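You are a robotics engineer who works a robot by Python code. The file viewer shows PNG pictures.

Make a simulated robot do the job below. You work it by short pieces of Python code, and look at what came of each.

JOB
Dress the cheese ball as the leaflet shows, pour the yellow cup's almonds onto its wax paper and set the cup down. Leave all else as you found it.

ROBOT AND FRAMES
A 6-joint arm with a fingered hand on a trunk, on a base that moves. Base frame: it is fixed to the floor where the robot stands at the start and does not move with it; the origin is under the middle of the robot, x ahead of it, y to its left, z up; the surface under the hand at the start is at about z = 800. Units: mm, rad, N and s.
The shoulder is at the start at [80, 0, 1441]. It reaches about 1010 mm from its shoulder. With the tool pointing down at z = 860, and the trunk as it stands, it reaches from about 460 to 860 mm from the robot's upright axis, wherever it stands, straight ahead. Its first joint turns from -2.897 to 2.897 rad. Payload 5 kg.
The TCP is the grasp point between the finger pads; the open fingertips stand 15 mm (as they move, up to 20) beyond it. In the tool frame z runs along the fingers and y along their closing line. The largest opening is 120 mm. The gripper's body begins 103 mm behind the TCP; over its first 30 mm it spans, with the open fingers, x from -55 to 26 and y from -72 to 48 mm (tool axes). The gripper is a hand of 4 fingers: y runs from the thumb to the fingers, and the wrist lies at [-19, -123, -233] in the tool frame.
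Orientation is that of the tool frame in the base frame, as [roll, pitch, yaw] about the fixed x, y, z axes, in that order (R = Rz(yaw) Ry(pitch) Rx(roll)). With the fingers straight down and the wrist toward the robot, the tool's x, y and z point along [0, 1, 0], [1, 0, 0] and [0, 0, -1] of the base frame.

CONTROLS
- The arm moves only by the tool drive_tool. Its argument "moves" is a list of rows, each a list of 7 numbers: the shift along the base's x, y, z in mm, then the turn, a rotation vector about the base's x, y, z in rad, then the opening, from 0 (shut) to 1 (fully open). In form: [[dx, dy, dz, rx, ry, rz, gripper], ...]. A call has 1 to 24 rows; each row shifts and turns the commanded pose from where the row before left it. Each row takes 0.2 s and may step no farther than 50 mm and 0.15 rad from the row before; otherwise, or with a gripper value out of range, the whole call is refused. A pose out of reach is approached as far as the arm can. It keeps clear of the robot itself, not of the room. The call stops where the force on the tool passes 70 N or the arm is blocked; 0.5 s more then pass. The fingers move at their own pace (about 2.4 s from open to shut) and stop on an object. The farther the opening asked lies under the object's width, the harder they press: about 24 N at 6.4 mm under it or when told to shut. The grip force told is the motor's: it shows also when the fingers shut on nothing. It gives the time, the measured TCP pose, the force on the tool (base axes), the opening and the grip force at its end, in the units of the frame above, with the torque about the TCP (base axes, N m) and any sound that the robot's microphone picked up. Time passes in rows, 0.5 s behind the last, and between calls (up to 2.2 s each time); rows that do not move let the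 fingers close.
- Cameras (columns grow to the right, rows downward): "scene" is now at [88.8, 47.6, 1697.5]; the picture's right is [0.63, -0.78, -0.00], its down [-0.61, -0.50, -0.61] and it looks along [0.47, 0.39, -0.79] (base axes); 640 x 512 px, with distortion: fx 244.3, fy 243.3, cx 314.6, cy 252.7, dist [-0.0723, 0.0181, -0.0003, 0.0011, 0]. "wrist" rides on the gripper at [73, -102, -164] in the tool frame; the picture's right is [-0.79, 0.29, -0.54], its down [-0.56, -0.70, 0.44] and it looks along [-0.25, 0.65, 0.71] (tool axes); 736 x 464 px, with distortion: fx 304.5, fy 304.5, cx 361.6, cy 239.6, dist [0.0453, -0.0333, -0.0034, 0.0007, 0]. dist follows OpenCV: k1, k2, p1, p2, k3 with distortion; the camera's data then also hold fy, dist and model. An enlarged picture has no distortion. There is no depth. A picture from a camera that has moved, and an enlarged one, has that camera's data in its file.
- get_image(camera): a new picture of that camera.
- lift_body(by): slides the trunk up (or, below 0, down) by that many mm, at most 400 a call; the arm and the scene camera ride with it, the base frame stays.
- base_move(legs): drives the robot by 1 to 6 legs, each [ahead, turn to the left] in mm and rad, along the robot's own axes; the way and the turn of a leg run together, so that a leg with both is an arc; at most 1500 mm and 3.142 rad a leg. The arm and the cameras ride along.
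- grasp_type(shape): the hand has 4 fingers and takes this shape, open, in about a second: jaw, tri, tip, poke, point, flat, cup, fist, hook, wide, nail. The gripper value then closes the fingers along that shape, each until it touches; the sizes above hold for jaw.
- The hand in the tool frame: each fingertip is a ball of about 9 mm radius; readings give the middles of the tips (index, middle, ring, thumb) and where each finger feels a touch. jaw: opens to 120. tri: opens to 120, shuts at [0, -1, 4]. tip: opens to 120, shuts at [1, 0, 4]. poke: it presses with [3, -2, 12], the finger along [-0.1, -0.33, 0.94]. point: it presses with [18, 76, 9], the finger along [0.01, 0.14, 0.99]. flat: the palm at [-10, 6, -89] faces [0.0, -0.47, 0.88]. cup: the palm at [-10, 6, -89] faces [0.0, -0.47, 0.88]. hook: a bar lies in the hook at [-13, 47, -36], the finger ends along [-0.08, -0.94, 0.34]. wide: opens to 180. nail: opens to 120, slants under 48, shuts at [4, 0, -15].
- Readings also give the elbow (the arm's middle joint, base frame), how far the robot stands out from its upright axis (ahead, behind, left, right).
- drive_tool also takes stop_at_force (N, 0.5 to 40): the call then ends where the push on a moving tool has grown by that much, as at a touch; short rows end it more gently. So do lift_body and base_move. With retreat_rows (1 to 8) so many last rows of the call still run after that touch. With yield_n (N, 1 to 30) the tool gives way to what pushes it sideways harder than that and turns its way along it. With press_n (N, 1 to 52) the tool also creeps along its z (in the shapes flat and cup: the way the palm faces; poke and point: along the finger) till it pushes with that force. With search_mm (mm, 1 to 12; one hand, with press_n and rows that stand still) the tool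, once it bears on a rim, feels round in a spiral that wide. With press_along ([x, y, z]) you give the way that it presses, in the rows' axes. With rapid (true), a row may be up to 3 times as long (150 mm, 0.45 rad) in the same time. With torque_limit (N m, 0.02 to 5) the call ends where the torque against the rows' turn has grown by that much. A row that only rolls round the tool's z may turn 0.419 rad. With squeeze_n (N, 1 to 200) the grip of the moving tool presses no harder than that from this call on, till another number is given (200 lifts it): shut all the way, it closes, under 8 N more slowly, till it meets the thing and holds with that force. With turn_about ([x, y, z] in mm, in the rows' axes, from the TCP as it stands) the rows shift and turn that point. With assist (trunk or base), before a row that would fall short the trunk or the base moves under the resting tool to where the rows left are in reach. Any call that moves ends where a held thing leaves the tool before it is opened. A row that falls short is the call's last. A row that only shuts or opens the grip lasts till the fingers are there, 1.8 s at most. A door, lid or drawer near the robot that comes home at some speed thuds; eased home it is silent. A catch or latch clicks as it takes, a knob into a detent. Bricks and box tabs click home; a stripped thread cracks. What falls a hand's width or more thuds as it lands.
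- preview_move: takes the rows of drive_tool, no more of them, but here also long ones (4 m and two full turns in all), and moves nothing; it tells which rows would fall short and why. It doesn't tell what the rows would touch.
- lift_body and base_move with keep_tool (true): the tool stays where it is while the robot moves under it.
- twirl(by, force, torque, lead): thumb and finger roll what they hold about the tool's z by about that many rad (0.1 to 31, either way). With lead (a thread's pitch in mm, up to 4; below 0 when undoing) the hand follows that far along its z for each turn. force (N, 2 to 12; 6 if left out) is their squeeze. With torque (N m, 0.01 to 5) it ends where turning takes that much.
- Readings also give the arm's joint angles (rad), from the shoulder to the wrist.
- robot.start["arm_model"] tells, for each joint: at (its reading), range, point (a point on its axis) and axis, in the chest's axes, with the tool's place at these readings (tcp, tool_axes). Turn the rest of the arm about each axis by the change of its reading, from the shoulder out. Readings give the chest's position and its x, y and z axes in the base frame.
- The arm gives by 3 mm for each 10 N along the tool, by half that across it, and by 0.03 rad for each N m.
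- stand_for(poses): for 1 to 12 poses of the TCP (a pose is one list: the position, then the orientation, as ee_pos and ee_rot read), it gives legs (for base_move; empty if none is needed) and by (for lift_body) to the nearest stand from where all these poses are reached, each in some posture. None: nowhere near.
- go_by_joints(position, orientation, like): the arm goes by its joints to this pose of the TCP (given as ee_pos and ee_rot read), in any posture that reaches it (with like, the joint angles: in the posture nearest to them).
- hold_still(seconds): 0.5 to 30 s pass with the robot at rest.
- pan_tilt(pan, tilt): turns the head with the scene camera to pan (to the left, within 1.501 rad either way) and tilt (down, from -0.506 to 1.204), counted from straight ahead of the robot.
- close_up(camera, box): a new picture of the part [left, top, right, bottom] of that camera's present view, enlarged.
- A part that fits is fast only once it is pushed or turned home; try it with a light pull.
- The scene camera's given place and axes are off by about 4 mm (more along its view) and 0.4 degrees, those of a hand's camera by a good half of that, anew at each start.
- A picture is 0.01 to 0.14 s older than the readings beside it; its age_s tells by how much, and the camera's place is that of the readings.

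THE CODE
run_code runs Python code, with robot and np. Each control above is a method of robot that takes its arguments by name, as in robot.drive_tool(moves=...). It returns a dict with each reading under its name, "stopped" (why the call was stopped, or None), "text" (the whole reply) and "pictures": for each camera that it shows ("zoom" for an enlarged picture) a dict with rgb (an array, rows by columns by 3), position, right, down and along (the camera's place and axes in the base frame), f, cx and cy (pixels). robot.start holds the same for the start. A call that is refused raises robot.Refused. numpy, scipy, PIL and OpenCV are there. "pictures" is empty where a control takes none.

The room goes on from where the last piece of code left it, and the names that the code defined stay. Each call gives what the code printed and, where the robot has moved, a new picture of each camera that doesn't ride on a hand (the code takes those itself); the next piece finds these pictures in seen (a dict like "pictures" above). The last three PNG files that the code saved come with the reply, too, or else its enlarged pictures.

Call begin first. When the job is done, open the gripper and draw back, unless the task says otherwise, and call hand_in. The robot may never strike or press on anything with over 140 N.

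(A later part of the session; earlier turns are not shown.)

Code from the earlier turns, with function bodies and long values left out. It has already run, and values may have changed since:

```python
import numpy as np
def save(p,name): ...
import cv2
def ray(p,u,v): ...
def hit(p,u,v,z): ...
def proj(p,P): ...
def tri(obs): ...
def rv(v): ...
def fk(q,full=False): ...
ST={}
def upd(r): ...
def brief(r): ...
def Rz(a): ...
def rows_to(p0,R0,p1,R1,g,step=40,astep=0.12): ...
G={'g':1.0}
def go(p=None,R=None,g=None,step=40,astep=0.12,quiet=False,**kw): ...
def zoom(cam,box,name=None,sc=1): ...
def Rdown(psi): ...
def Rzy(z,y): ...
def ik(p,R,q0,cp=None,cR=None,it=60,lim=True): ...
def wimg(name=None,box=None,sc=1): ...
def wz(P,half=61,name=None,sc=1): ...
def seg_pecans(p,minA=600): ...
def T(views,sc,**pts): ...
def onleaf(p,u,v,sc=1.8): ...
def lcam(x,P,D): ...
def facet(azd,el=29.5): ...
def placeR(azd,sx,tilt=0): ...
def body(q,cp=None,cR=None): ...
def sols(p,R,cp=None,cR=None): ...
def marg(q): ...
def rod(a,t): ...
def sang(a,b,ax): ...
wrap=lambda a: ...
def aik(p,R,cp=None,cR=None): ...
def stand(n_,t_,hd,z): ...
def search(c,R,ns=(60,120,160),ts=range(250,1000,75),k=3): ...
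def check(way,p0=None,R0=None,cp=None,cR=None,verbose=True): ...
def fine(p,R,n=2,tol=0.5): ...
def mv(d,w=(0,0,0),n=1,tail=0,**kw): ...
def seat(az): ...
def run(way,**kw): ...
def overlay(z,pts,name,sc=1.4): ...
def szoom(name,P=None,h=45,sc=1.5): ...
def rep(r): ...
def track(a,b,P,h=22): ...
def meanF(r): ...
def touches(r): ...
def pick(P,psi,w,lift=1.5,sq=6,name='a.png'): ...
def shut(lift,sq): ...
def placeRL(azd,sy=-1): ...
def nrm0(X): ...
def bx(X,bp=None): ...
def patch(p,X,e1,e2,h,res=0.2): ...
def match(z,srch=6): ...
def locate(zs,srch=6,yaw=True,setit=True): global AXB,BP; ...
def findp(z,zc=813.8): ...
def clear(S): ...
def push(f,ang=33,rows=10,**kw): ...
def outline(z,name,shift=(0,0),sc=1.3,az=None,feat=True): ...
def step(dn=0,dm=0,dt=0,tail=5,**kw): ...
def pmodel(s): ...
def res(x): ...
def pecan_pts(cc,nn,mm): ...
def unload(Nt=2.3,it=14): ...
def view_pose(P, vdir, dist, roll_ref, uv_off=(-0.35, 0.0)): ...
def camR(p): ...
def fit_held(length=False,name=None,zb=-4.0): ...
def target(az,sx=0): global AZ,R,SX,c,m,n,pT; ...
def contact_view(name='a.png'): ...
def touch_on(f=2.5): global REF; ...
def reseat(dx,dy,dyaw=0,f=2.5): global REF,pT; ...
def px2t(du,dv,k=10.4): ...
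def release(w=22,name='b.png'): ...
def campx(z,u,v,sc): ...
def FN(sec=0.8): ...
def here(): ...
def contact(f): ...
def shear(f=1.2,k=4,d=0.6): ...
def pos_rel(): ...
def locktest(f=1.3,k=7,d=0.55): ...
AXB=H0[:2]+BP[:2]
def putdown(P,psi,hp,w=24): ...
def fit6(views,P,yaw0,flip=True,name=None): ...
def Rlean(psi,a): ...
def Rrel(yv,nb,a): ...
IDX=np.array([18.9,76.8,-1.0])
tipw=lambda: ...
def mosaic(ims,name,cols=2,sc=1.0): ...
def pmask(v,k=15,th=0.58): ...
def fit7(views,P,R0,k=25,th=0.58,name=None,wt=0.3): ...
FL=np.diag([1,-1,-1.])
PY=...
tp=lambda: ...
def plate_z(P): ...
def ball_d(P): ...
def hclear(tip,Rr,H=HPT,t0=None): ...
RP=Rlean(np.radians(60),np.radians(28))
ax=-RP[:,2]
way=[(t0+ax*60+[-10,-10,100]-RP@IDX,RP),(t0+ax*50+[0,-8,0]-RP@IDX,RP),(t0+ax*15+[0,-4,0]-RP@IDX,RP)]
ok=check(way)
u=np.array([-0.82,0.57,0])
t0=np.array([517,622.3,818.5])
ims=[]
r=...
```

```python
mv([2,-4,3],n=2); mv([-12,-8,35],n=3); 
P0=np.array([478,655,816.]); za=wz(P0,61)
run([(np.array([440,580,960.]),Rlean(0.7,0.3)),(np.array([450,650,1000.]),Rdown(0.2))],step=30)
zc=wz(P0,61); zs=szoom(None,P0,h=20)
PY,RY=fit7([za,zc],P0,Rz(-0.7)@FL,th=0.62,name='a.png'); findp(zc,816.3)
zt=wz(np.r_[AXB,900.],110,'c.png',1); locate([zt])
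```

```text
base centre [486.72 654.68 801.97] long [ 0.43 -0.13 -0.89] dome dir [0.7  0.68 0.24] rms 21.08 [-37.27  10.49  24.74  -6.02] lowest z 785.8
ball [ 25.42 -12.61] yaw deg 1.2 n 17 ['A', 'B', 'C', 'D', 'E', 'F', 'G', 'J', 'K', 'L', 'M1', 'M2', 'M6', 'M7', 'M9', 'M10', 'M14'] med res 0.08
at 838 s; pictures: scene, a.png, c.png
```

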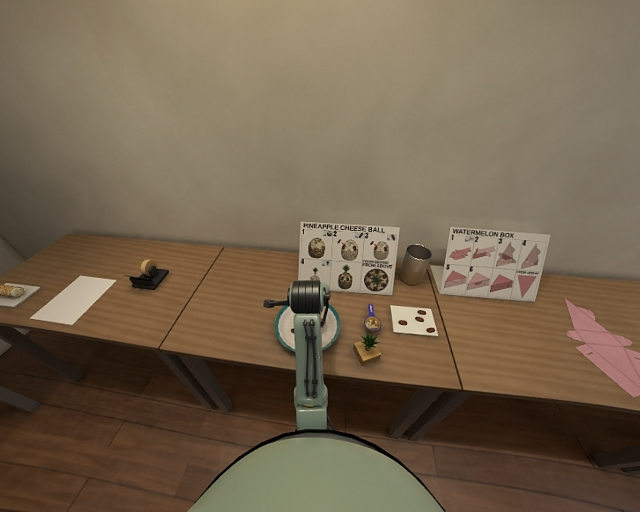

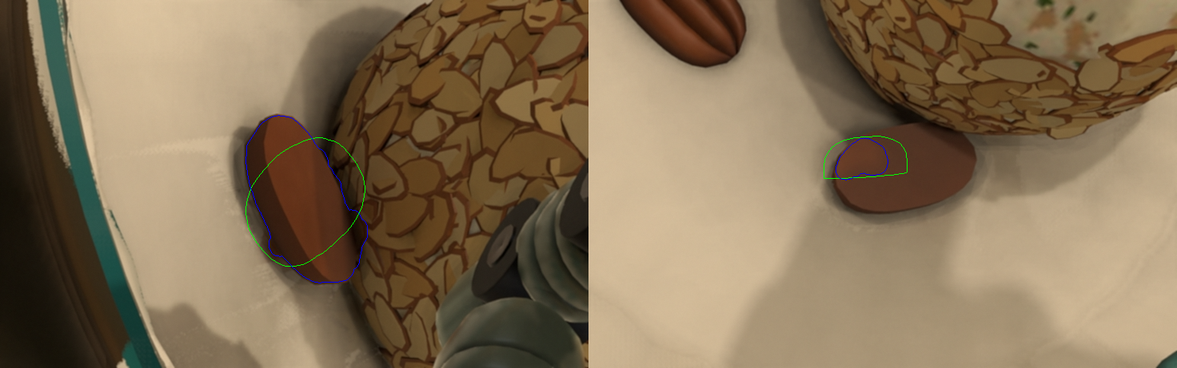

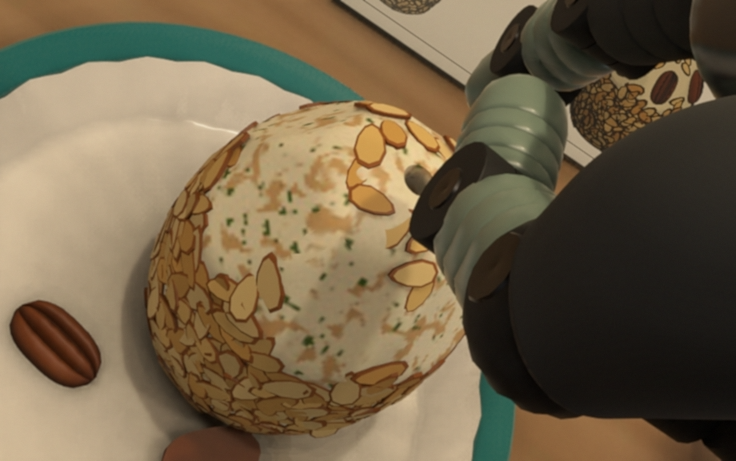

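```python
def flatpose(v,P,zc=816.3,th=0.68,k=25):
    uv=proj(v,P)[0]; im=cv2.GaussianBlur(v['rgb'].astype('float32'),(0,0),1.0)
    msk=((im[...,1]/(im[...,0]+1)<th)&(im[...,0]>10)).astype('uint8'); msk=cv2.morphologyEx(msk,cv2.MORPH_OPEN,cv2.getStructuringElement(cv2.MORPH_ELLIPSE,(k,k)))
    cs,_=cv2.findContours(msk,cv2.RETR_EXTERNAL,cv2.CHAIN_APPROX_NONE); cs=[c_ for c_ in cs if cv2.contourArea(c_)>1500]
    C=min(cs,key=lambda c_:np.linalg.norm(c_[:,0].mean(0)-uv))[:,0]
    e=cv2.fitEllipse(np.array([hit(v,a,b,zc) for a,b in C])[:,:2].astype('float32')); print(np.round(e[0],1),np.round(e[1],1),'long axis',round((e[2]+90)%180)); return np.r_[e[0],zc],(e[2]+90)%180
e1,e2=hit(zc,309,228,816.3),hit(zc,482,190,816.3); print(e1,e2,(e1+e2)/2,np.degrees(np.arctan2(*(e1-e2)[1::-1])))
PY,aY=flatpose(zc,P0)
HPT=np.array([(18.9,76.8,-1,9),(18.5,74,-20,11),(18,70,-45,11.5),(17,65,-70,12),(15,55,-95,16),(24,40,-32,10),(22,13,-35,12),(15,-15,-55,14),(5,-40,-85,22),(-12,42,-24,11),(-35,40,-28,11),(-12,12,-26,11),(-35,10,-32,11),(-12,40,-60,13),(-38,38,-65,13),(73,-102,-164,25)])
def plate_z(P):
    r=np.hypot(P[...,0]-521,P[...,1]-686); return np.where(r>127,800,np.clip(807+(r-82)*0.81,807,838))
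for psi,a,t in [(45,15,PY+[0,0,9]),(5,12,[457,678,825.3]),(5,12,[447,677,819]),(5,12,[480,682,823]),(5,12,[450,680,825])]:
    Rr=Rlean(np.radians(psi),np.radians(a)); t=np.array(t,float); s=aik(t-Rr@IDX,Rr); print(t,hclear(t,Rr,HPT),s[0] if s else None)
```

```text
[470.94 663.9  816.3 ] [498.64 642.14 816.3 ] [484.79 653.02 816.3 ] 141.85911835400944
[484.9 653.3] [21.  36.4] long axis 144
[484.86 653.3  825.3 ] (np.float64(5.8), np.float64(9.8), np.float64(9.3)) [ 0.04 -0.05  0.    2.04  0.17 -1.31 -0.66]
[457.  678.  825.3] (np.float64(29.5), np.float64(8.9), np.float64(9.3)) [-0.43 -0.06  0.    2.05 -0.49 -1.51  0.42]
[447. 677. 819.] (np.float64(40.3), np.float64(2.2), np.float64(3.0)) [-0.44 -0.09  0.    2.05 -0.5  -1.5   0.44]
[480. 682. 823.] (np.float64(8.1), np.float64(11.2), np.float64(7.0)) [-0.4  -0.01  0.    1.99 -0.47 -1.49  0.4 ]
[450. 680. 825.] (np.float64(36.7), np.float64(11.2), np.float64(9.0)) [-0.44 -0.07  0.    2.06 -0.5  -1.52  0.43]
at 838 s; pictures: none, as the robot has not moved
```

```python
def pad_down(f=1.5,it=4):
    for k in range(it):
        upd(robot.drive_tool(moves=[[0,0,0,0,0,0,G['g']]]*8,press_n=f,press_along=[0,0,-1])); r=upd(robot.hold_still(seconds=0.6))
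        print('  down',tipw(),meanF(r),touches(r))
        if meanF(r)[2]>0.6*f: return True
    return False
def drag(to,tw=0,st=4.5,zmin=821,f=1.5):
    d=np.r_[np.array(to)[:2]-tipw()[:2],0]; N=int(max(np.ceil(np.linalg.norm(d)/st),np.ceil(abs(tw)/0.1))); 
    for k in range(N):
        r=mv(d/N,w=(0,0,tw/N),n=2,tail=1,press_n=f,press_along=[0,0,-1],turn_about=list(map(float,ST['R']@IDX)))
        print('  drag',tipw(),meanF(r),touches(r),r['stopped'] or '')
        if tipw()[2]<zmin or r['stopped']: return False
    return True
RP=Rlean(np.radians(50),np.radians(15)); t0=PY+[-0.5,0,9]
way=[(t0+[-25,-10,110]-RP@IDX,RP),(t0+[-10,-3,35]-RP@IDX,RP)]
if check(way):
    run(way,step=30); r=mv(t0+[0,0,8]-tipw(),n=4,tail=2,stop_at_force=2); print(tipw(),r['stopped'])
    r=mv(t0+[0,0,4]-tipw(),n=2,tail=2,stop_at_force=2); print(tipw(),r['stopped'])
    pad_down(); a=wz(PY,61); save(a,'a.png')
```

```text
seg [424.18 572.57 939.23] marg 0.16 jump 0.06 {'leaf': 300, 'ball': 84, 'crown': 105, 'tin': 485, 'table': 155} [ 0.1   0.04  0.    2.3   0.26 -1.68 -0.71]
  seg [439.18 579.57 864.23] marg 0.27 jump 0.02 {'leaf': 269, 'ball': 29, 'crown': 73, 'tin': 473, 'table': 80} [ 0.09 -0.02  0.    2.12  0.25 -1.44 -0.76]
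[484.32 654.12 835.42] stopped in row 6: the force on the tool changed by as much as was asked; the commanded pose now lies on the row's line, as far along as the tool got
[484.62 651.02 828.62] None
  down [485.04 652.13 825.12] [0.03 0.07 1.62] ['touch: [[22.1, 81.3, 6.8], -, -, -]']
at 846 s; pictures: scene, a.png
```

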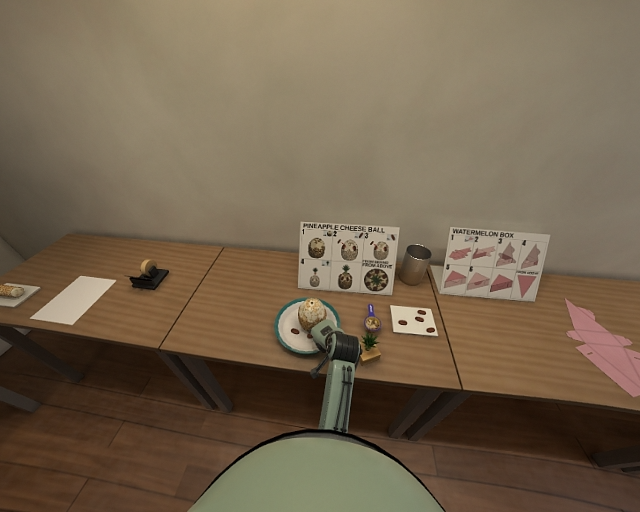

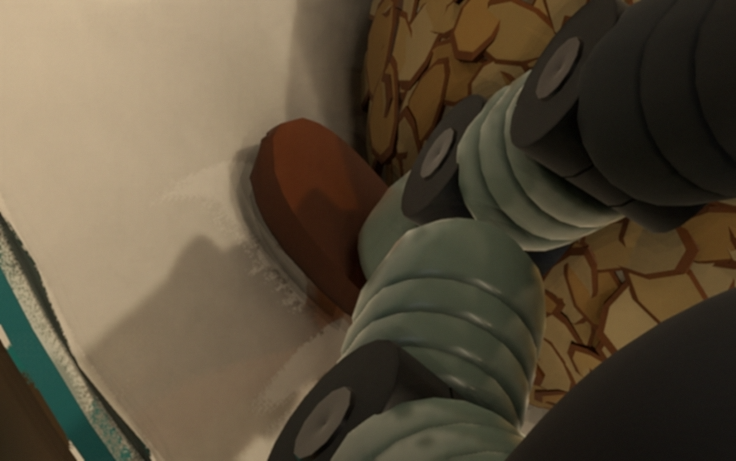

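```python
ok=drag([472,655],0); print(ok); ims=[wz(tipw()-[0,0,8],61)]
if ok:
    ok=drag([456,674],np.radians(-45)); print(ok); ims.append(wz(tipw()-[0,0,8],61))
mosaic(ims,'a.png',2,0.9)
```

```text
drag [481.91 652.74 825.07] [ 0.7 -0.2  1.6] ['touch: [[23.0, 81.3, 7.1], -, -, -]'] 
  drag [476.53 653.5  826.36] [-0.1 -0.7  2.7] ['touch: [[21.4, 78.2, 8.1], -, -, -]'] 
  drag [471.88 655.92 825.68] [-0.3  0.8  1.7] ['touch: [[22.1, 80.6, 6.8], -, -, -]'] 
True
  drag [470.18 656.31 825.12] [-0.5 -0.2  2.8] ['touch: [[22.5, 79.8, 7.1], -, -, -]'] 
  drag [466.37 660.06 825.36] [-0.4  0.   1.9] ['touch: [[23.4, 81.5, 6.9], -, -, -]'] 
  drag [465.41 661.48 826.  ] [ 0.7  0.1 -0.2] ['touch: [[21.4, 79.1, 7.3], -, -, -]'] 
  drag [463.62 663.85 825.71] [ 0.  -0.5  2. ] ['touch: [[22.7, 80.8, 6.5], -, -, -]'] 
  drag [461.75 665.47 824.88] [-0.4 -0.5  1.4] ['touch: [[21.0, 79.6, 7.4], -, -, -]'] 
  drag [459.87 668.48 824.96] [-0.2  0.2 -0.1] ['touch: [[22.4, 80.8, 6.9], -, -, -]'] 
  drag [457.9  669.66 824.43] [-0.3 -0.6  2.2] ['touch: [[23.3, 80.3, 7.2], -, -, -]'] 
  drag [456.82 672.56 825.18] [ 0.1 -0.2  2.1] ['touch: [[22.3, 79.9, 6.8], -, -, -]'] 
True
at 858 s; pictures: scene, a.png
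```

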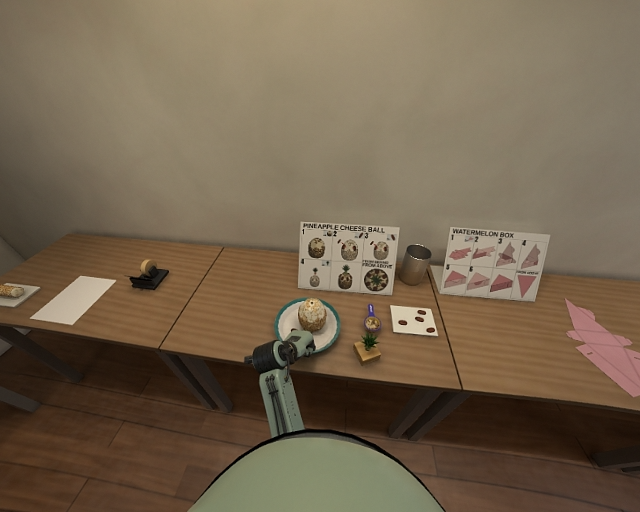

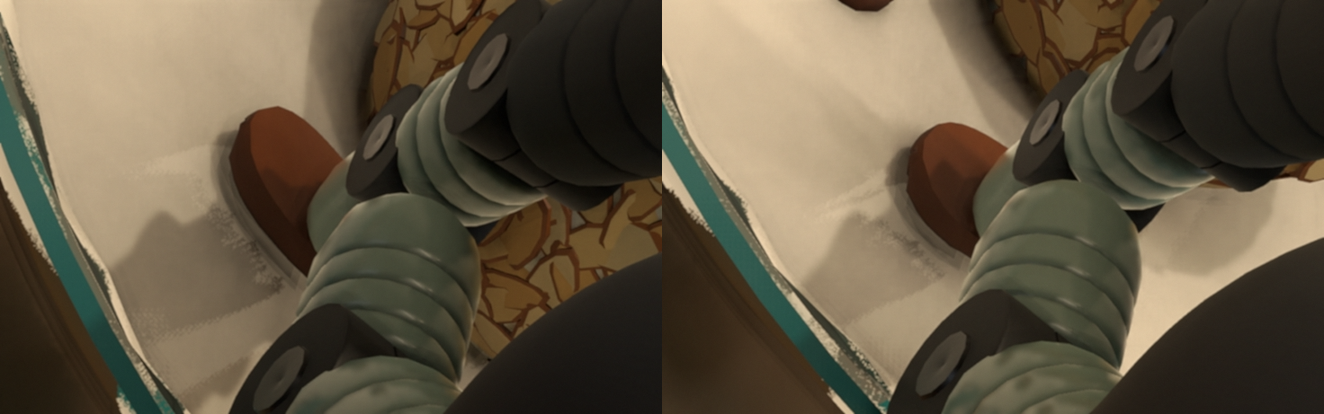

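```python
mv([0,0,4],n=2); mv([0,0,30],n=2); P0=np.array([458,676,816.])
go(ST['p']+[10,-25,50],quiet=True); za=wz(P0,61,'a.png'); PY,aY=flatpose(za,P0); print(ST['q'],tipw())
fit7([za],PY,Rz(np.radians(aY))@FL,th=0.66,wt=30)
```

```text
[460.1 670.6] [22.2 36.6] long axis 120
[-0.36  0.01  0.    2.23 -0.49 -1.72  0.22] [465.88 649.22 907.65]
base centre [459.06 670.95 820.18] long [-0.48  0.88  0.06] dome dir [-0.12  0.   -0.99] rms 0.56 [0. 0.] lowest z 810.7
at 860 s; pictures: scene, a.png
```

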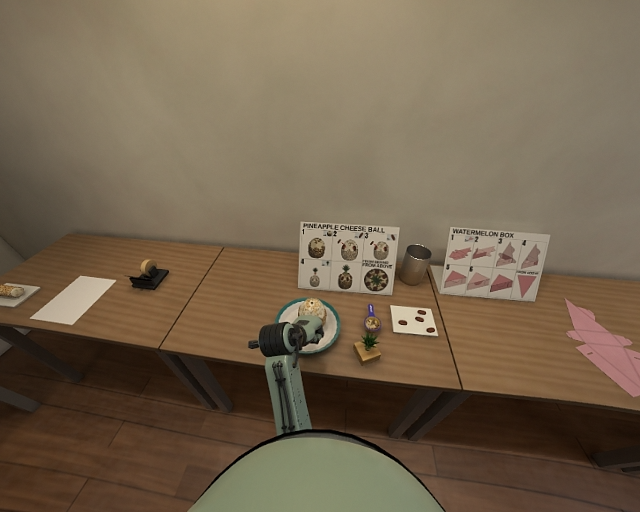

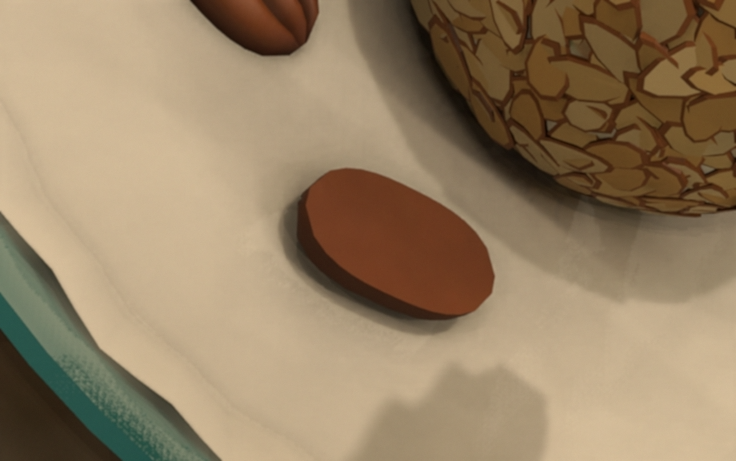

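```python
PY=np.array([460.5,671,816.3]); eo=np.array([np.cos(np.radians(209)),np.sin(np.radians(209)),0])
RP=Rlean(np.radians(20),np.radians(12)); t0=PY+eo*11+[0,0,9]
print(hclear(t0-[0,0,7],RP,HPT))
run([(t0+[0,0,30]-RP@IDX,RP)]); mv(t0+[0,0,8]-tipw(),n=3,tail=2); mv(t0+[0,0,3]-tipw(),n=2,tail=2); print(tipw()); ims=[]
for k in range(4):
    r=mv([0,0,-2.6],n=2,tail=2,stop_at_force=2); print(tipw(),touches(r),meanF(r),r['stopped']); ims.append(wz(PY,61))
    if r['stopped']: break
mosaic(ims,'a.png',2,0.8)
```

```text
(np.float64(36.9), np.float64(4.0), np.float64(2.3))
[450.99 666.38 830.61]
[450.51 667.72 828.11] [] [ 0.26 -0.16  0.31] None
[451.68 666.52 824.66] ['touch: [[20.2, 80.2, 7.0], -, -, -]'] [0.08 0.41 0.99] None
[449.83 667.47 825.69] ['touch: [[23.9, 79.3, 8.0], -, -, -]'] [-0.8 -0.3  2. ] stopped in row 3: the force on the tool changed by as much as was asked; the commanded pose now lies on the row's line, as far along as the tool got
at 867 s; pictures: scene, a.png
```

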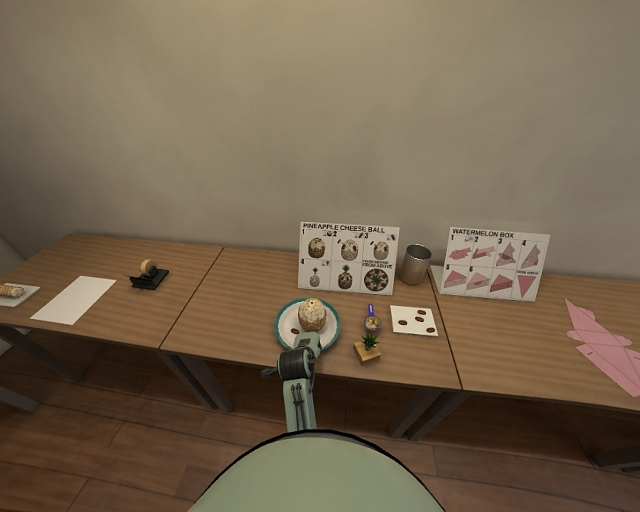

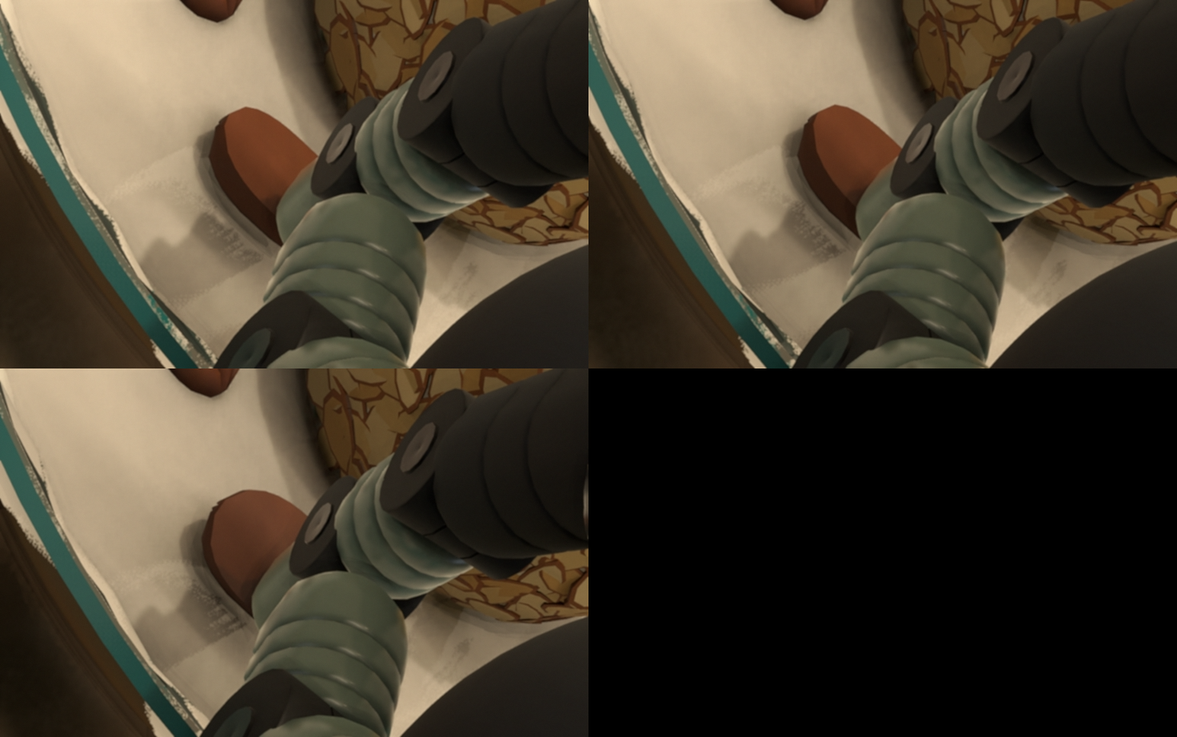

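```python
mv([0,0,5],n=2,tail=1); t1=PY+eo*15+[0,0,13]; mv(t1-tipw(),n=2,tail=2); print(tipw()); ims=[]
for k in range(5):
    r=mv([0,0,-2.4],n=2,tail=2,stop_at_force=3); print(tipw(),touches(r),meanF(r),r['stopped']); 
    if k>0: ims.append(wz(PY,61))
    if r['stopped'] or tipw()[2]<819: break
mosaic(ims,'a.png',2,0.8)
```

```text
[445.75 664.91 829.83]
[445.05 663.51 826.13] [] [0.11 0.09 0.2 ] None
[445.55 665.21 823.83] [] [-0.04 -0.08  0.03] None
[447.45 663.71 823.03] [] [-0.64  0.08  0.34] None
[446.75 664.31 818.43] [] [ 0.16 -0.4  -0.09] None
at 873 s; pictures: scene, a.png
```

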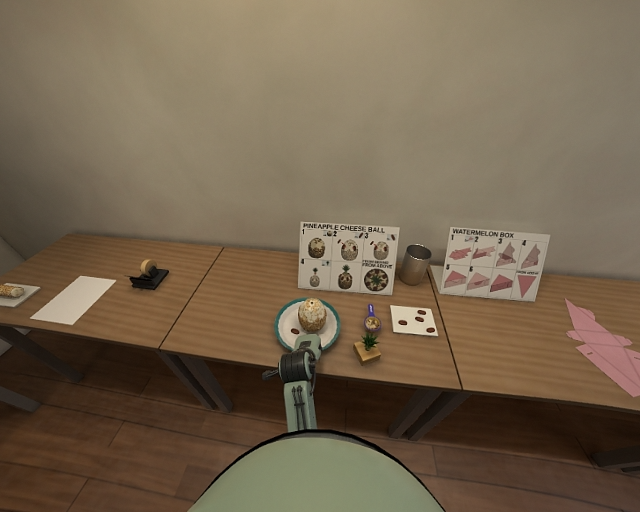

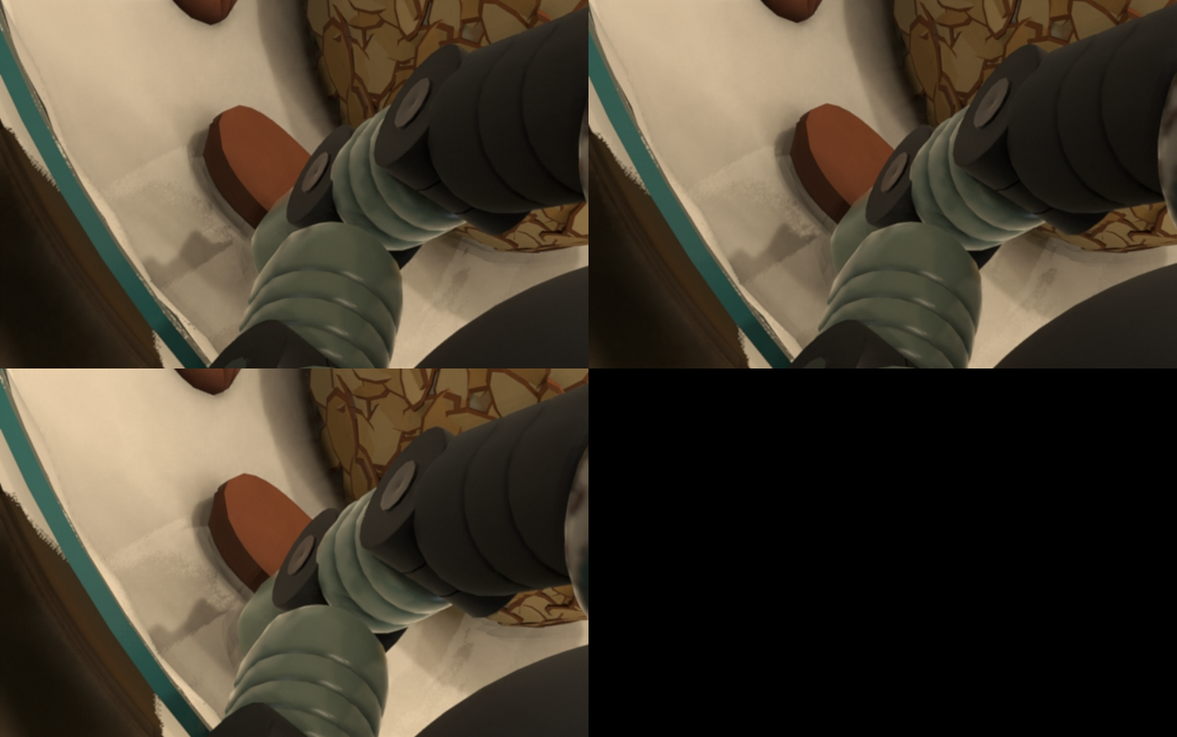

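```python
mv(eo*3,tail=1); mv([0,0,30],n=3); pA=ST['p'].copy()
go(ST['p']+[18,-15,45],quiet=True); za=wz(PY,61); PY,aY=flatpose(za,PY); PY=PY+[0.4,0.3,0]
eo=np.array([np.cos(np.radians(aY+90)),np.sin(np.radians(aY+90)),0]); print(eo)
t0=PY+eo*11.3+[0,0,9]
run([(t0+[0,0,25]-RP@IDX,RP)]); mv(t0+[0,0,8]-tipw(),n=3,tail=2); mv(t0+[0,0,3]-tipw(),n=2,tail=2); print(tipw(),t0); ims=[]
pad_down(2); ims.append(wz(PY,61))
for k in range(3):
    if tipw()[2]<819.5: break
    r=mv(eo*1.5,n=2,tail=4,press_n=2,press_along=[0,0,-1]); print(tipw(),touches(r),meanF(r),r['stopped']); ims.append(wz(PY,61))
mosaic(ims,'a.png',2,0.8)
```

```text
[459.9 672.1] [23.3 36.1] long axis 121
[-0.86 -0.51  0.  ]
[452.11 667.29 828.92] [450.63 666.63 825.3 ]
  down [450.78 665.99 823.75] [-0.55 -0.48  1.37] ['touch: [[24.2, 80.7, 7.0], -, -, -]']
[449.7  664.34 819.03] [] [-0.23 -0.04  0.08] None
at 883 s; pictures: scene, a.png
```

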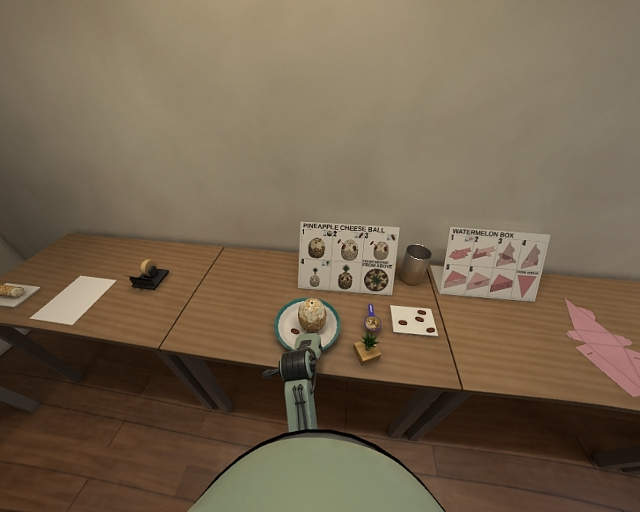

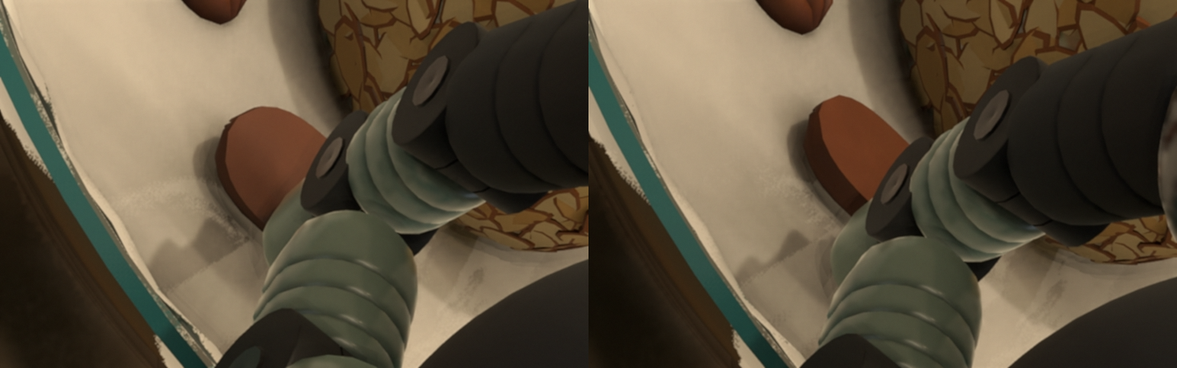

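```python
mv(eo*2,tail=1); mv([0,0,30],n=3)
go(ST['p']+[18,-15,45],quiet=True); za=wz(PY,61); PY,aY=flatpose(za,PY); PY=PY+[0.4,0.3,0]
for cz in (1366,1420,1470):
  cp=ST['cp'].copy(); cp[2]=cz
  for P in ([465,678,807.],[466,660,807.]):
    for psi in (-65,-80,-95):
        o=[]
        for a in (0,-8):
            Rr=Rlean(np.radians(psi),np.radians(a)); s=aik(np.array(P)-Rr@np.array([3.6,0,-6.5]),Rr,cp,ST['cR'])
            o.append((round(marg(s[0]),2),clear(body(s[0],cp,ST['cR']))['ball'],s[0][[1,5,6]].round(2)) if s else None)
        print(cz,P,psi,o)
```

```text
[464.6 674.5] [23.5 36.1] long axis 120
1366 [465, 678, 807.0] -65 [(0.12, -4, array([ 0.34, -1.89,  1.62])), (0.2, 3, array([ 0.27, -1.8 ,  1.7 ]))]
1366 [465, 678, 807.0] -80 [(0.01, 3, array([ 0.43, -2.  ,  1.86])), (0.08, 14, array([ 0.36, -1.93,  1.94]))]
1366 [465, 678, 807.0] -95 [(-0.08, 5, array([ 0.51, -2.09,  2.12])), (-0.03, 17, array([ 0.45, -2.04,  2.19]))]
1366 [466, 660, 807.0] -65 [(0.13, 2, array([ 0.32, -1.88,  1.59])), (0.21, 12, array([ 0.24, -1.79,  1.67]))]
1366 [466, 660, 807.0] -80 [(0.01, 5, array([ 0.4 , -2.  ,  1.83])), (0.08, 16, array([ 0.33, -1.93,  1.91]))]
1366 [466, 660, 807.0] -95 [(-0.08, 4, array([ 0.49, -2.09,  2.08])), (-0.03, 13, array([ 0.42, -2.03,  2.15]))]
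1420 [465, 678, 807.0] -65 [(0.24, -4, array([ 0.34, -1.77,  1.72])), (0.33, 3, array([ 0.26, -1.68,  1.8 ]))]
1420 [465, 678, 807.0] -80 [(0.14, 3, array([ 0.43, -1.87,  1.96])), (0.2, 14, array([ 0.35, -1.81,  2.04]))]
1420 [465, 678, 807.0] -95 [(0.07, 5, array([ 0.53, -1.94,  2.21])), (0.11, 17, array([ 0.45, -1.9 ,  2.28]))]
1420 [466, 660, 807.0] -65 [(0.25, 2, array([ 0.31, -1.76,  1.69])), (0.34, 12, array([ 0.23, -1.67,  1.77]))]
1420 [466, 660, 807.0] -80 [(0.14, 5, array([ 0.4 , -1.87,  1.93])), (0.21, 16, array([ 0.33, -1.8 ,  2.01]))]
1420 [466, 660, 807.0] -95 [(0.06, 4, array([ 0.49, -1.95,  2.17])), (0.11, 13, array([ 0.42, -1.9 ,  2.25]))]
1470 [465, 678, 807.0] -65 [(0.37, -4, array([ 0.36, -1.64,  1.81])), (0.45, 3, array([ 0.27, -1.56,  1.89]))]
1470 [465, 678, 807.0] -80 [(0.28, 3, array([ 0.46, -1.73,  2.05])), (0.33, 14, array([ 0.38, -1.68,  2.13]))]
1470 [465, 678, 807.0] -95 [(0.23, 5, array([ 0.58, -1.78,  2.3 ])), (0.25, 17, array([ 0.49, -1.75,  2.38]))]
1470 [466, 660, 807.0] -65 [(0.37, 2, array([ 0.33, -1.63,  1.78])), (0.46, 12, array([ 0.24, -1.55,  1.86]))]
1470 [466, 660, 807.0] -80 [(0.27, 5, array([ 0.43, -1.73,  2.02])), (0.33, 16, array([ 0.34, -1.68,  2.1 ]))]
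1470 [466, 660, 807.0] -95 [(0.22, 4, array([ 0.54, -1.79,  2.26])), (0.25, 13, array([ 0.45, -1.76,  2.34]))]
at 885 s; pictures: scene, 1193_zoom.png
```

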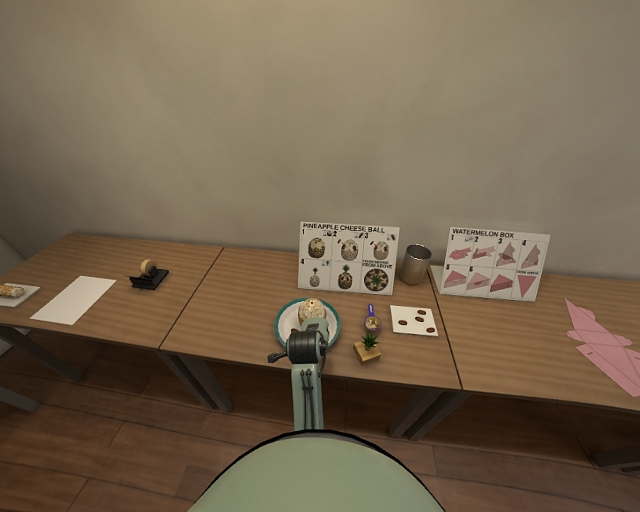

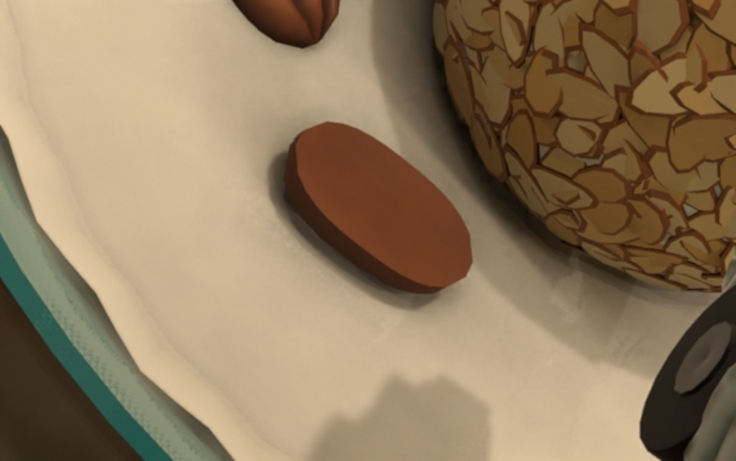

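```python
def pol(C,r,a,z): return np.array([C[0]+r*np.cos(np.radians(a)),C[1]+r*np.sin(np.radians(a)),z])
t0=pol(PY,23,56,819.5); print(hclear(t0,RP,HPT))
run([(t0+[0,0,30]-RP@IDX,RP)]); mv(t0+[0,0,10]-tipw(),n=3,tail=2); r=mv(t0-tipw(),n=3,tail=2,stop_at_force=2); print(tipw(),r['stopped'],touches(r)); ims=[]
for a in (70,85,100,115,130):
    r=mv(pol(PY,20.5,a,819.5)-tipw(),n=3,tail=1,stop_at_force=2); print(tipw(),r['stopped'],touches(r))
    if a in (85,130): ims.append(wz(PY,61))
    if r['stopped']: break
mv([1,3,0]); mv([0,0,30],n=3)
go(np.array([395,625,905.]),quiet=True); za=wz(PY,61); PY,aY=flatpose(za,PY); PY=PY+[0.4,0.3,0]; ims.append(za)
mosaic(ims,'a.png',2,0.8)
```

```text
(np.float64(14.5), np.float64(9.8), np.float64(3.5))
[476.99 694.27 820.28] None []
[474.56 693.12 820.21] None []
[465.43 693.51 819.36] None []
[462.12 695.64 820.91] None []
[457.63 694.11 819.21] None ['touch: [-, -, -, [22.2, 13.0, -22.1]]']
[451.47 689.54 817.66] None []
[459.7 664.7] [21.4 37.2] long axis 144
at 896 s; pictures: scene, a.png
```

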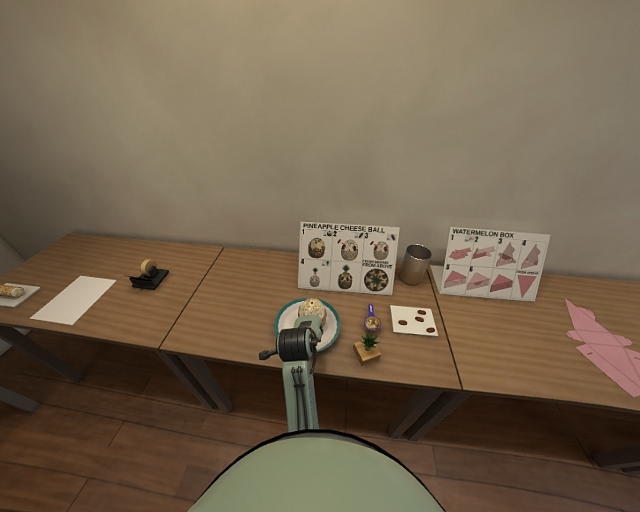

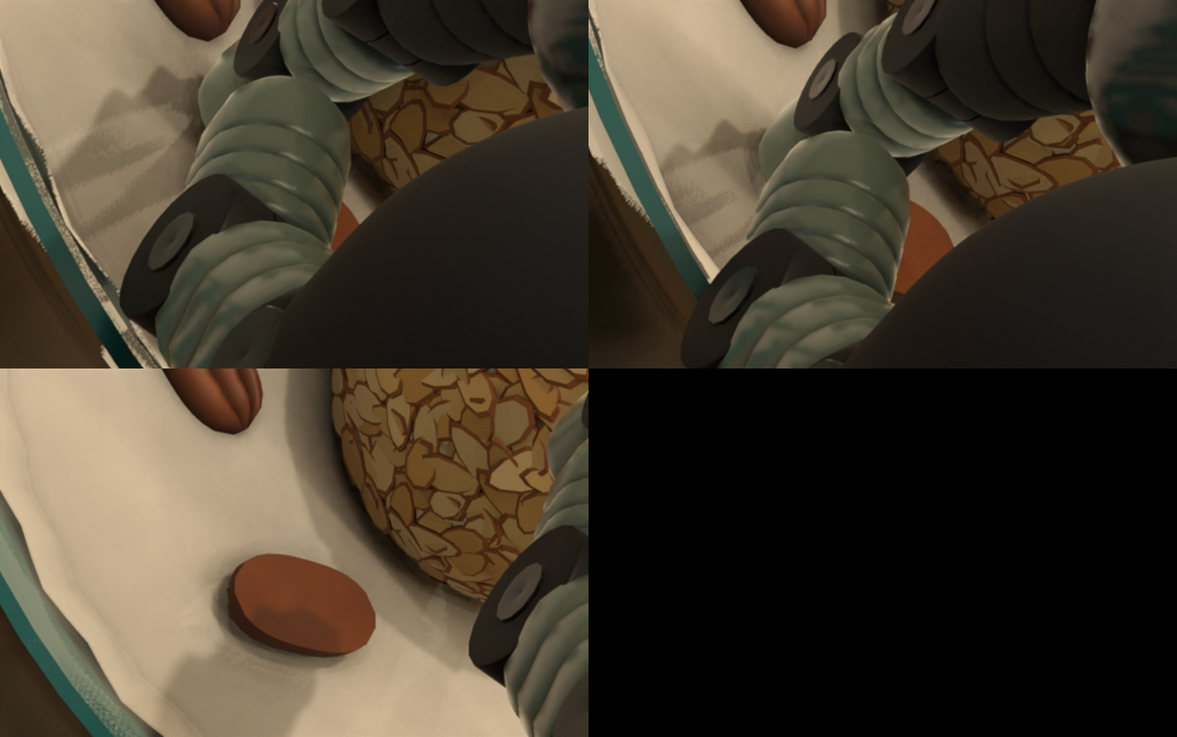

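```python
def nudge(P,a,lever,side,dist,z=818.5,curve=0,R_=None):
    R_=RP if R_ is None else R_
    e=np.array([np.cos(np.radians(a)),np.sin(np.radians(a)),0]); nn=side*np.array([-e[1],e[0],0])
    t0=np.r_[P[:2],z]+e*lever-nn*20; print('start',t0,hclear(t0,R_,HPT))
    run([(t0+[0,0,30]-R_@IDX,R_)]); mv(t0+[0,0,10]-tipw(),n=3,tail=2); r=mv(t0-tipw(),n=3,tail=2,stop_at_force=2); print(tipw(),r['stopped'],touches(r))
    t1=t0+nn*5; r=mv(t1-tipw(),n=2,tail=1,stop_at_force=2)
    N=max(1,int(round(dist/5)))
    for k in range(N):
        dd=Rz(np.radians(curve*(k+0.5)/N))@nn; t1=t1+dd*dist/N; r=mv(t1-tipw(),n=2,tail=1,stop_at_force=2); print(tipw(),r['stopped'],touches(r))
        if r['stopped']: break
    mv(-dd*3); mv([0,0,30],n=3)
nudge(PY,aY-180,13,1,13,curve=40)
go(np.array([400,600,905.]),quiet=True); za=wz(PY,61,'a.png'); PY,aY=flatpose(za,PY); PY=PY+[0.4,0.3,0]
```

```text
start [458.74 641.15 818.5 ] (np.float64(33.4), np.float64(-0.7), np.float64(2.5))
[457.54 641.28 817.5 ] None []
[461.35 649.21 818.9 ] None []
[466.85 653.11 819.8 ] None []
[465.19 657.46 817.54] stopped in row 3: the force on the tool changed by as much as was asked; the commanded pose now lies on the row's line, as far along as the tool got ['touch: [-, -, -, [21.6, 14.0, -21.7]]']
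[462.7 673.8] [20.8 37.8] long axis 164
at 905 s; pictures: scene, a.png
```

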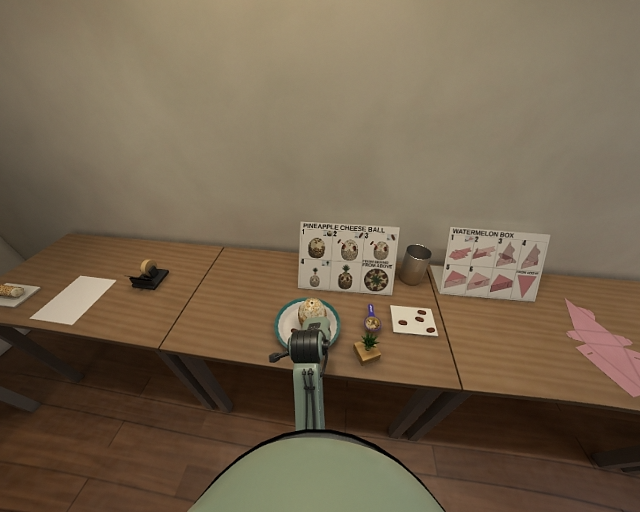

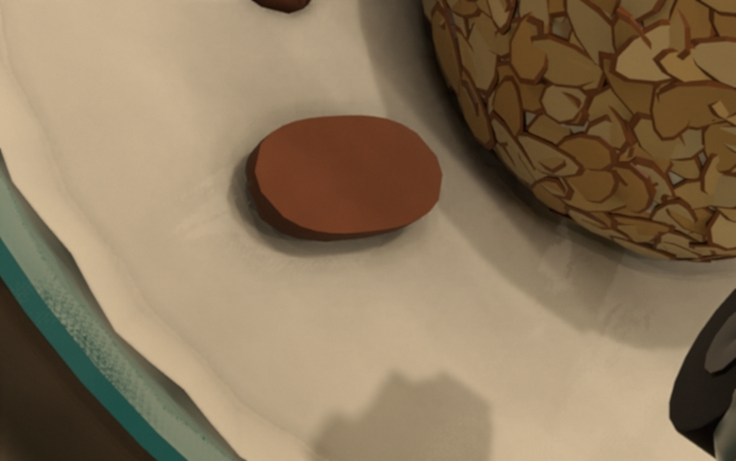

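```python
run([(np.array([420,620,1000.]),Rdown(0.3))])
r=upd(robot.grasp_type(shape='nail')); G['g']=29/120; r=upd(robot.drive_tool(moves=[[0,0,0,0,0,0,G['g']]]*2,squeeze_n=5)); r=upd(robot.hold_still(seconds=1)); print(r['fingertips'],r['opening'])
NP=np.array([3.6,-0.8,-8.5]); npw=lambda: ST['p']+ST['R']@NP
RA=Rlean(np.radians(74),np.radians(30)); t0=np.array([PY[0],PY[1],811.])
way=[(t0+[-15,0,140]-RA@NP,RA),(t0+[-6,2,40]-RA@NP,RA)]
ok=check(way+[(t0-RA@NP,RA)]); print(ok)
run(way,step=25); print(npw())
a=wz(PY,61); s=szoom(None,PY,h=25); mosaic([a,s],'a.png',2,1)
```

```text
[[4.1, 24.1, -15.4], [-12.1, -4.1, -55.8], [-33.7, -8.1, -64.7], [2.8, -24.7, -15.9]] 29.9
  seg [455.42 672.85 945.44] marg 0.1 jump 0.08 {'leaf': 297, 'ball': 80, 'crown': 155, 'tin': 502, 'table': 157} [-0.11  0.09  0.    2.19  0.26 -1.51 -1.03]
  seg [464.42 674.85 845.44] marg 0.37 jump 0.02 {'leaf': 242, 'ball': 11, 'crown': 132, 'tin': 530, 'table': 57} [-0.1   0.    0.    1.97  0.28 -1.21 -1.12]
  seg [470.42 672.85 805.44] marg 0.59 jump 0.01 {'leaf': 223, 'ball': 1, 'crown': 116, 'tin': 523, 'table': 17} [-0.09 -0.01  0.    1.86  0.3  -1.1  -1.17]
False
[456.62 678.17 848.79]
at 914 s; pictures: scene, a.png
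```

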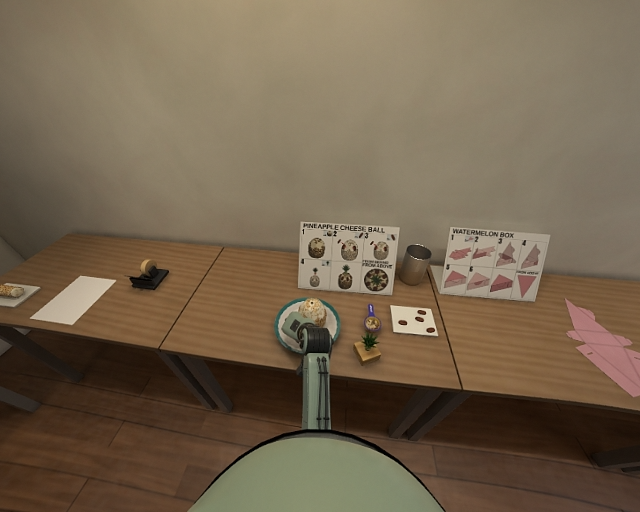

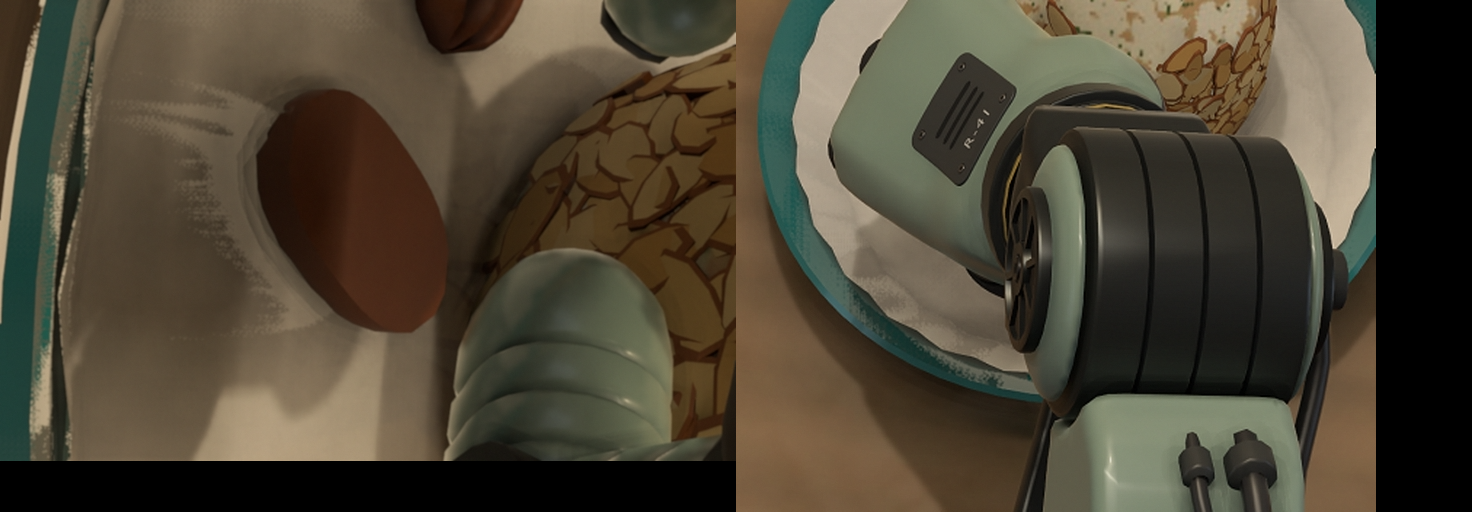

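```python
t0=np.array([PY[0]-1.5,PY[1]+0.4,811.])
r=mv(t0+[-1,0,18]-npw(),n=4,tail=2,stop_at_force=2.5); print(npw(),r['stopped'],touches(r)); ims=[wz(PY,61)]
if not r['stopped']:
    r=mv(t0+[0,0,6]-npw(),n=4,tail=2,stop_at_force=2.5); print(npw(),r['stopped'],touches(r))
    for k in range(3):
        upd(robot.drive_tool(moves=[[0,0,0,0,0,0,G['g']]]*8,press_n=2,press_along=[0,0,-1])); r=upd(robot.hold_still(seconds=0.6))
        print(npw(),meanF(r),touches(r))
        if meanF(r)[2]>1.1: break
ims.append(wz(PY,61)); mosaic(ims,'a.png',2,1)
```

```text
[458.71 676.86 841.18] stopped in row 4: the force on the tool changed by as much as was asked; the commanded pose now lies on the row's line, as far along as the tool got ['touch: [-, -, [-46.0, 28.0, -34.4], -]']
at 916 s; pictures: scene, a.png
```

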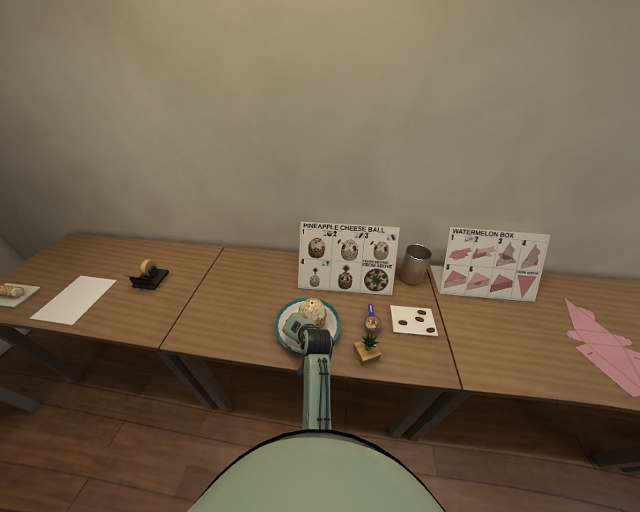

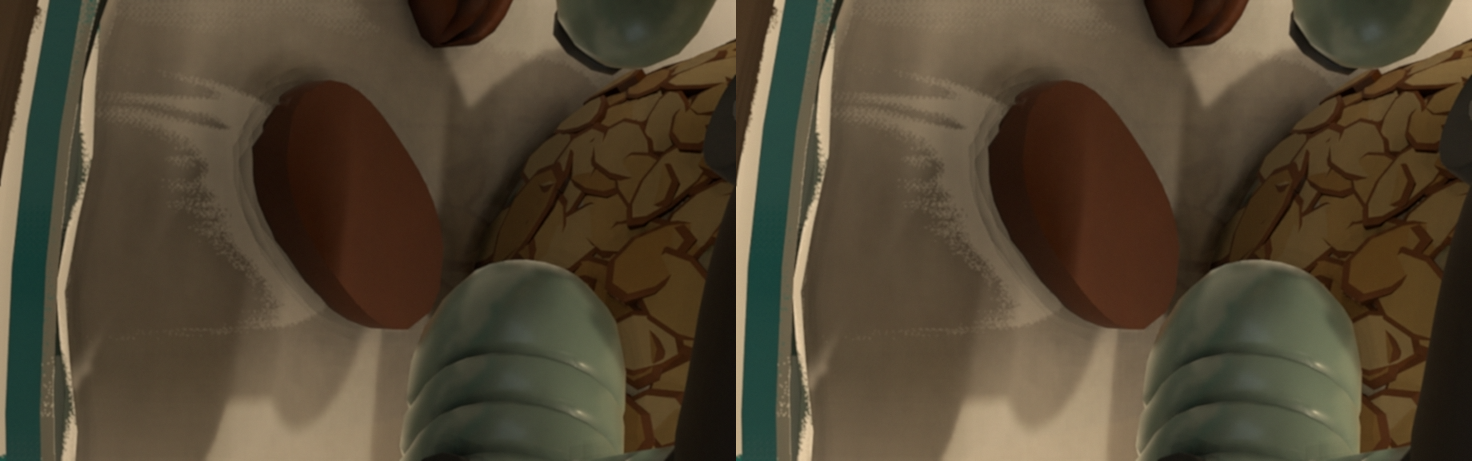

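```python
mv([-5,2,3],n=2)
RA=Rlean(np.radians(87),np.radians(32)); t0=np.array([PY[0]-2.5,PY[1]+0.5,811.])
print(check([(t0+[-4,0,32]-RA@NP,RA),(t0-RA@NP,RA)]))
run([(t0+[-4,0,32]-RA@NP,RA)],step=10,astep=0.06)
r=mv(t0+[-1,0,18]-npw(),n=4,tail=2,stop_at_force=2.5); print(npw(),r['stopped'],touches(r)); ims=[wz(PY,61)]
if not r['stopped']:
    r=mv(t0+[0,0,6]-npw(),n=4,tail=2,stop_at_force=2.5); print(npw(),r['stopped'],touches(r))
if not r['stopped']:
    for k in range(3):
        upd(robot.drive_tool(moves=[[0,0,0,0,0,0,G['g']]]*8,press_n=2,press_along=[0,0,-1])); r=upd(robot.hold_still(seconds=0.6))
        print(npw(),meanF(r),touches(r))
        if meanF(r)[2]>1.1: break
ims.append(wz(PY,61)); mosaic(ims,'a.png',2,1)
```

```text
seg [464.21 675.01 837.7 ] marg 0.6 jump 0.02 {'leaf': 242, 'ball': 13, 'crown': 116, 'tin': 519, 'table': 49} [-0.02  0.01  0.    1.92  0.48 -1.26 -1.43]
  seg [468.21 675.01 805.7 ] marg 0.64 jump 0.01 {'leaf': 235, 'ball': 13, 'crown': 92, 'tin': 515, 'table': 17} [-0.02  0.    0.    1.84  0.5  -1.17 -1.48]
True
[460.4  673.1  827.99] None []
[460.8  675.1  816.39] None []
[461.51 674.42 812.1 ] [0.89 0.36 2.42] ['touch: [[8.4, 18.9, -5.9], -, -, -]']
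at 923 s; pictures: scene, a.png
```

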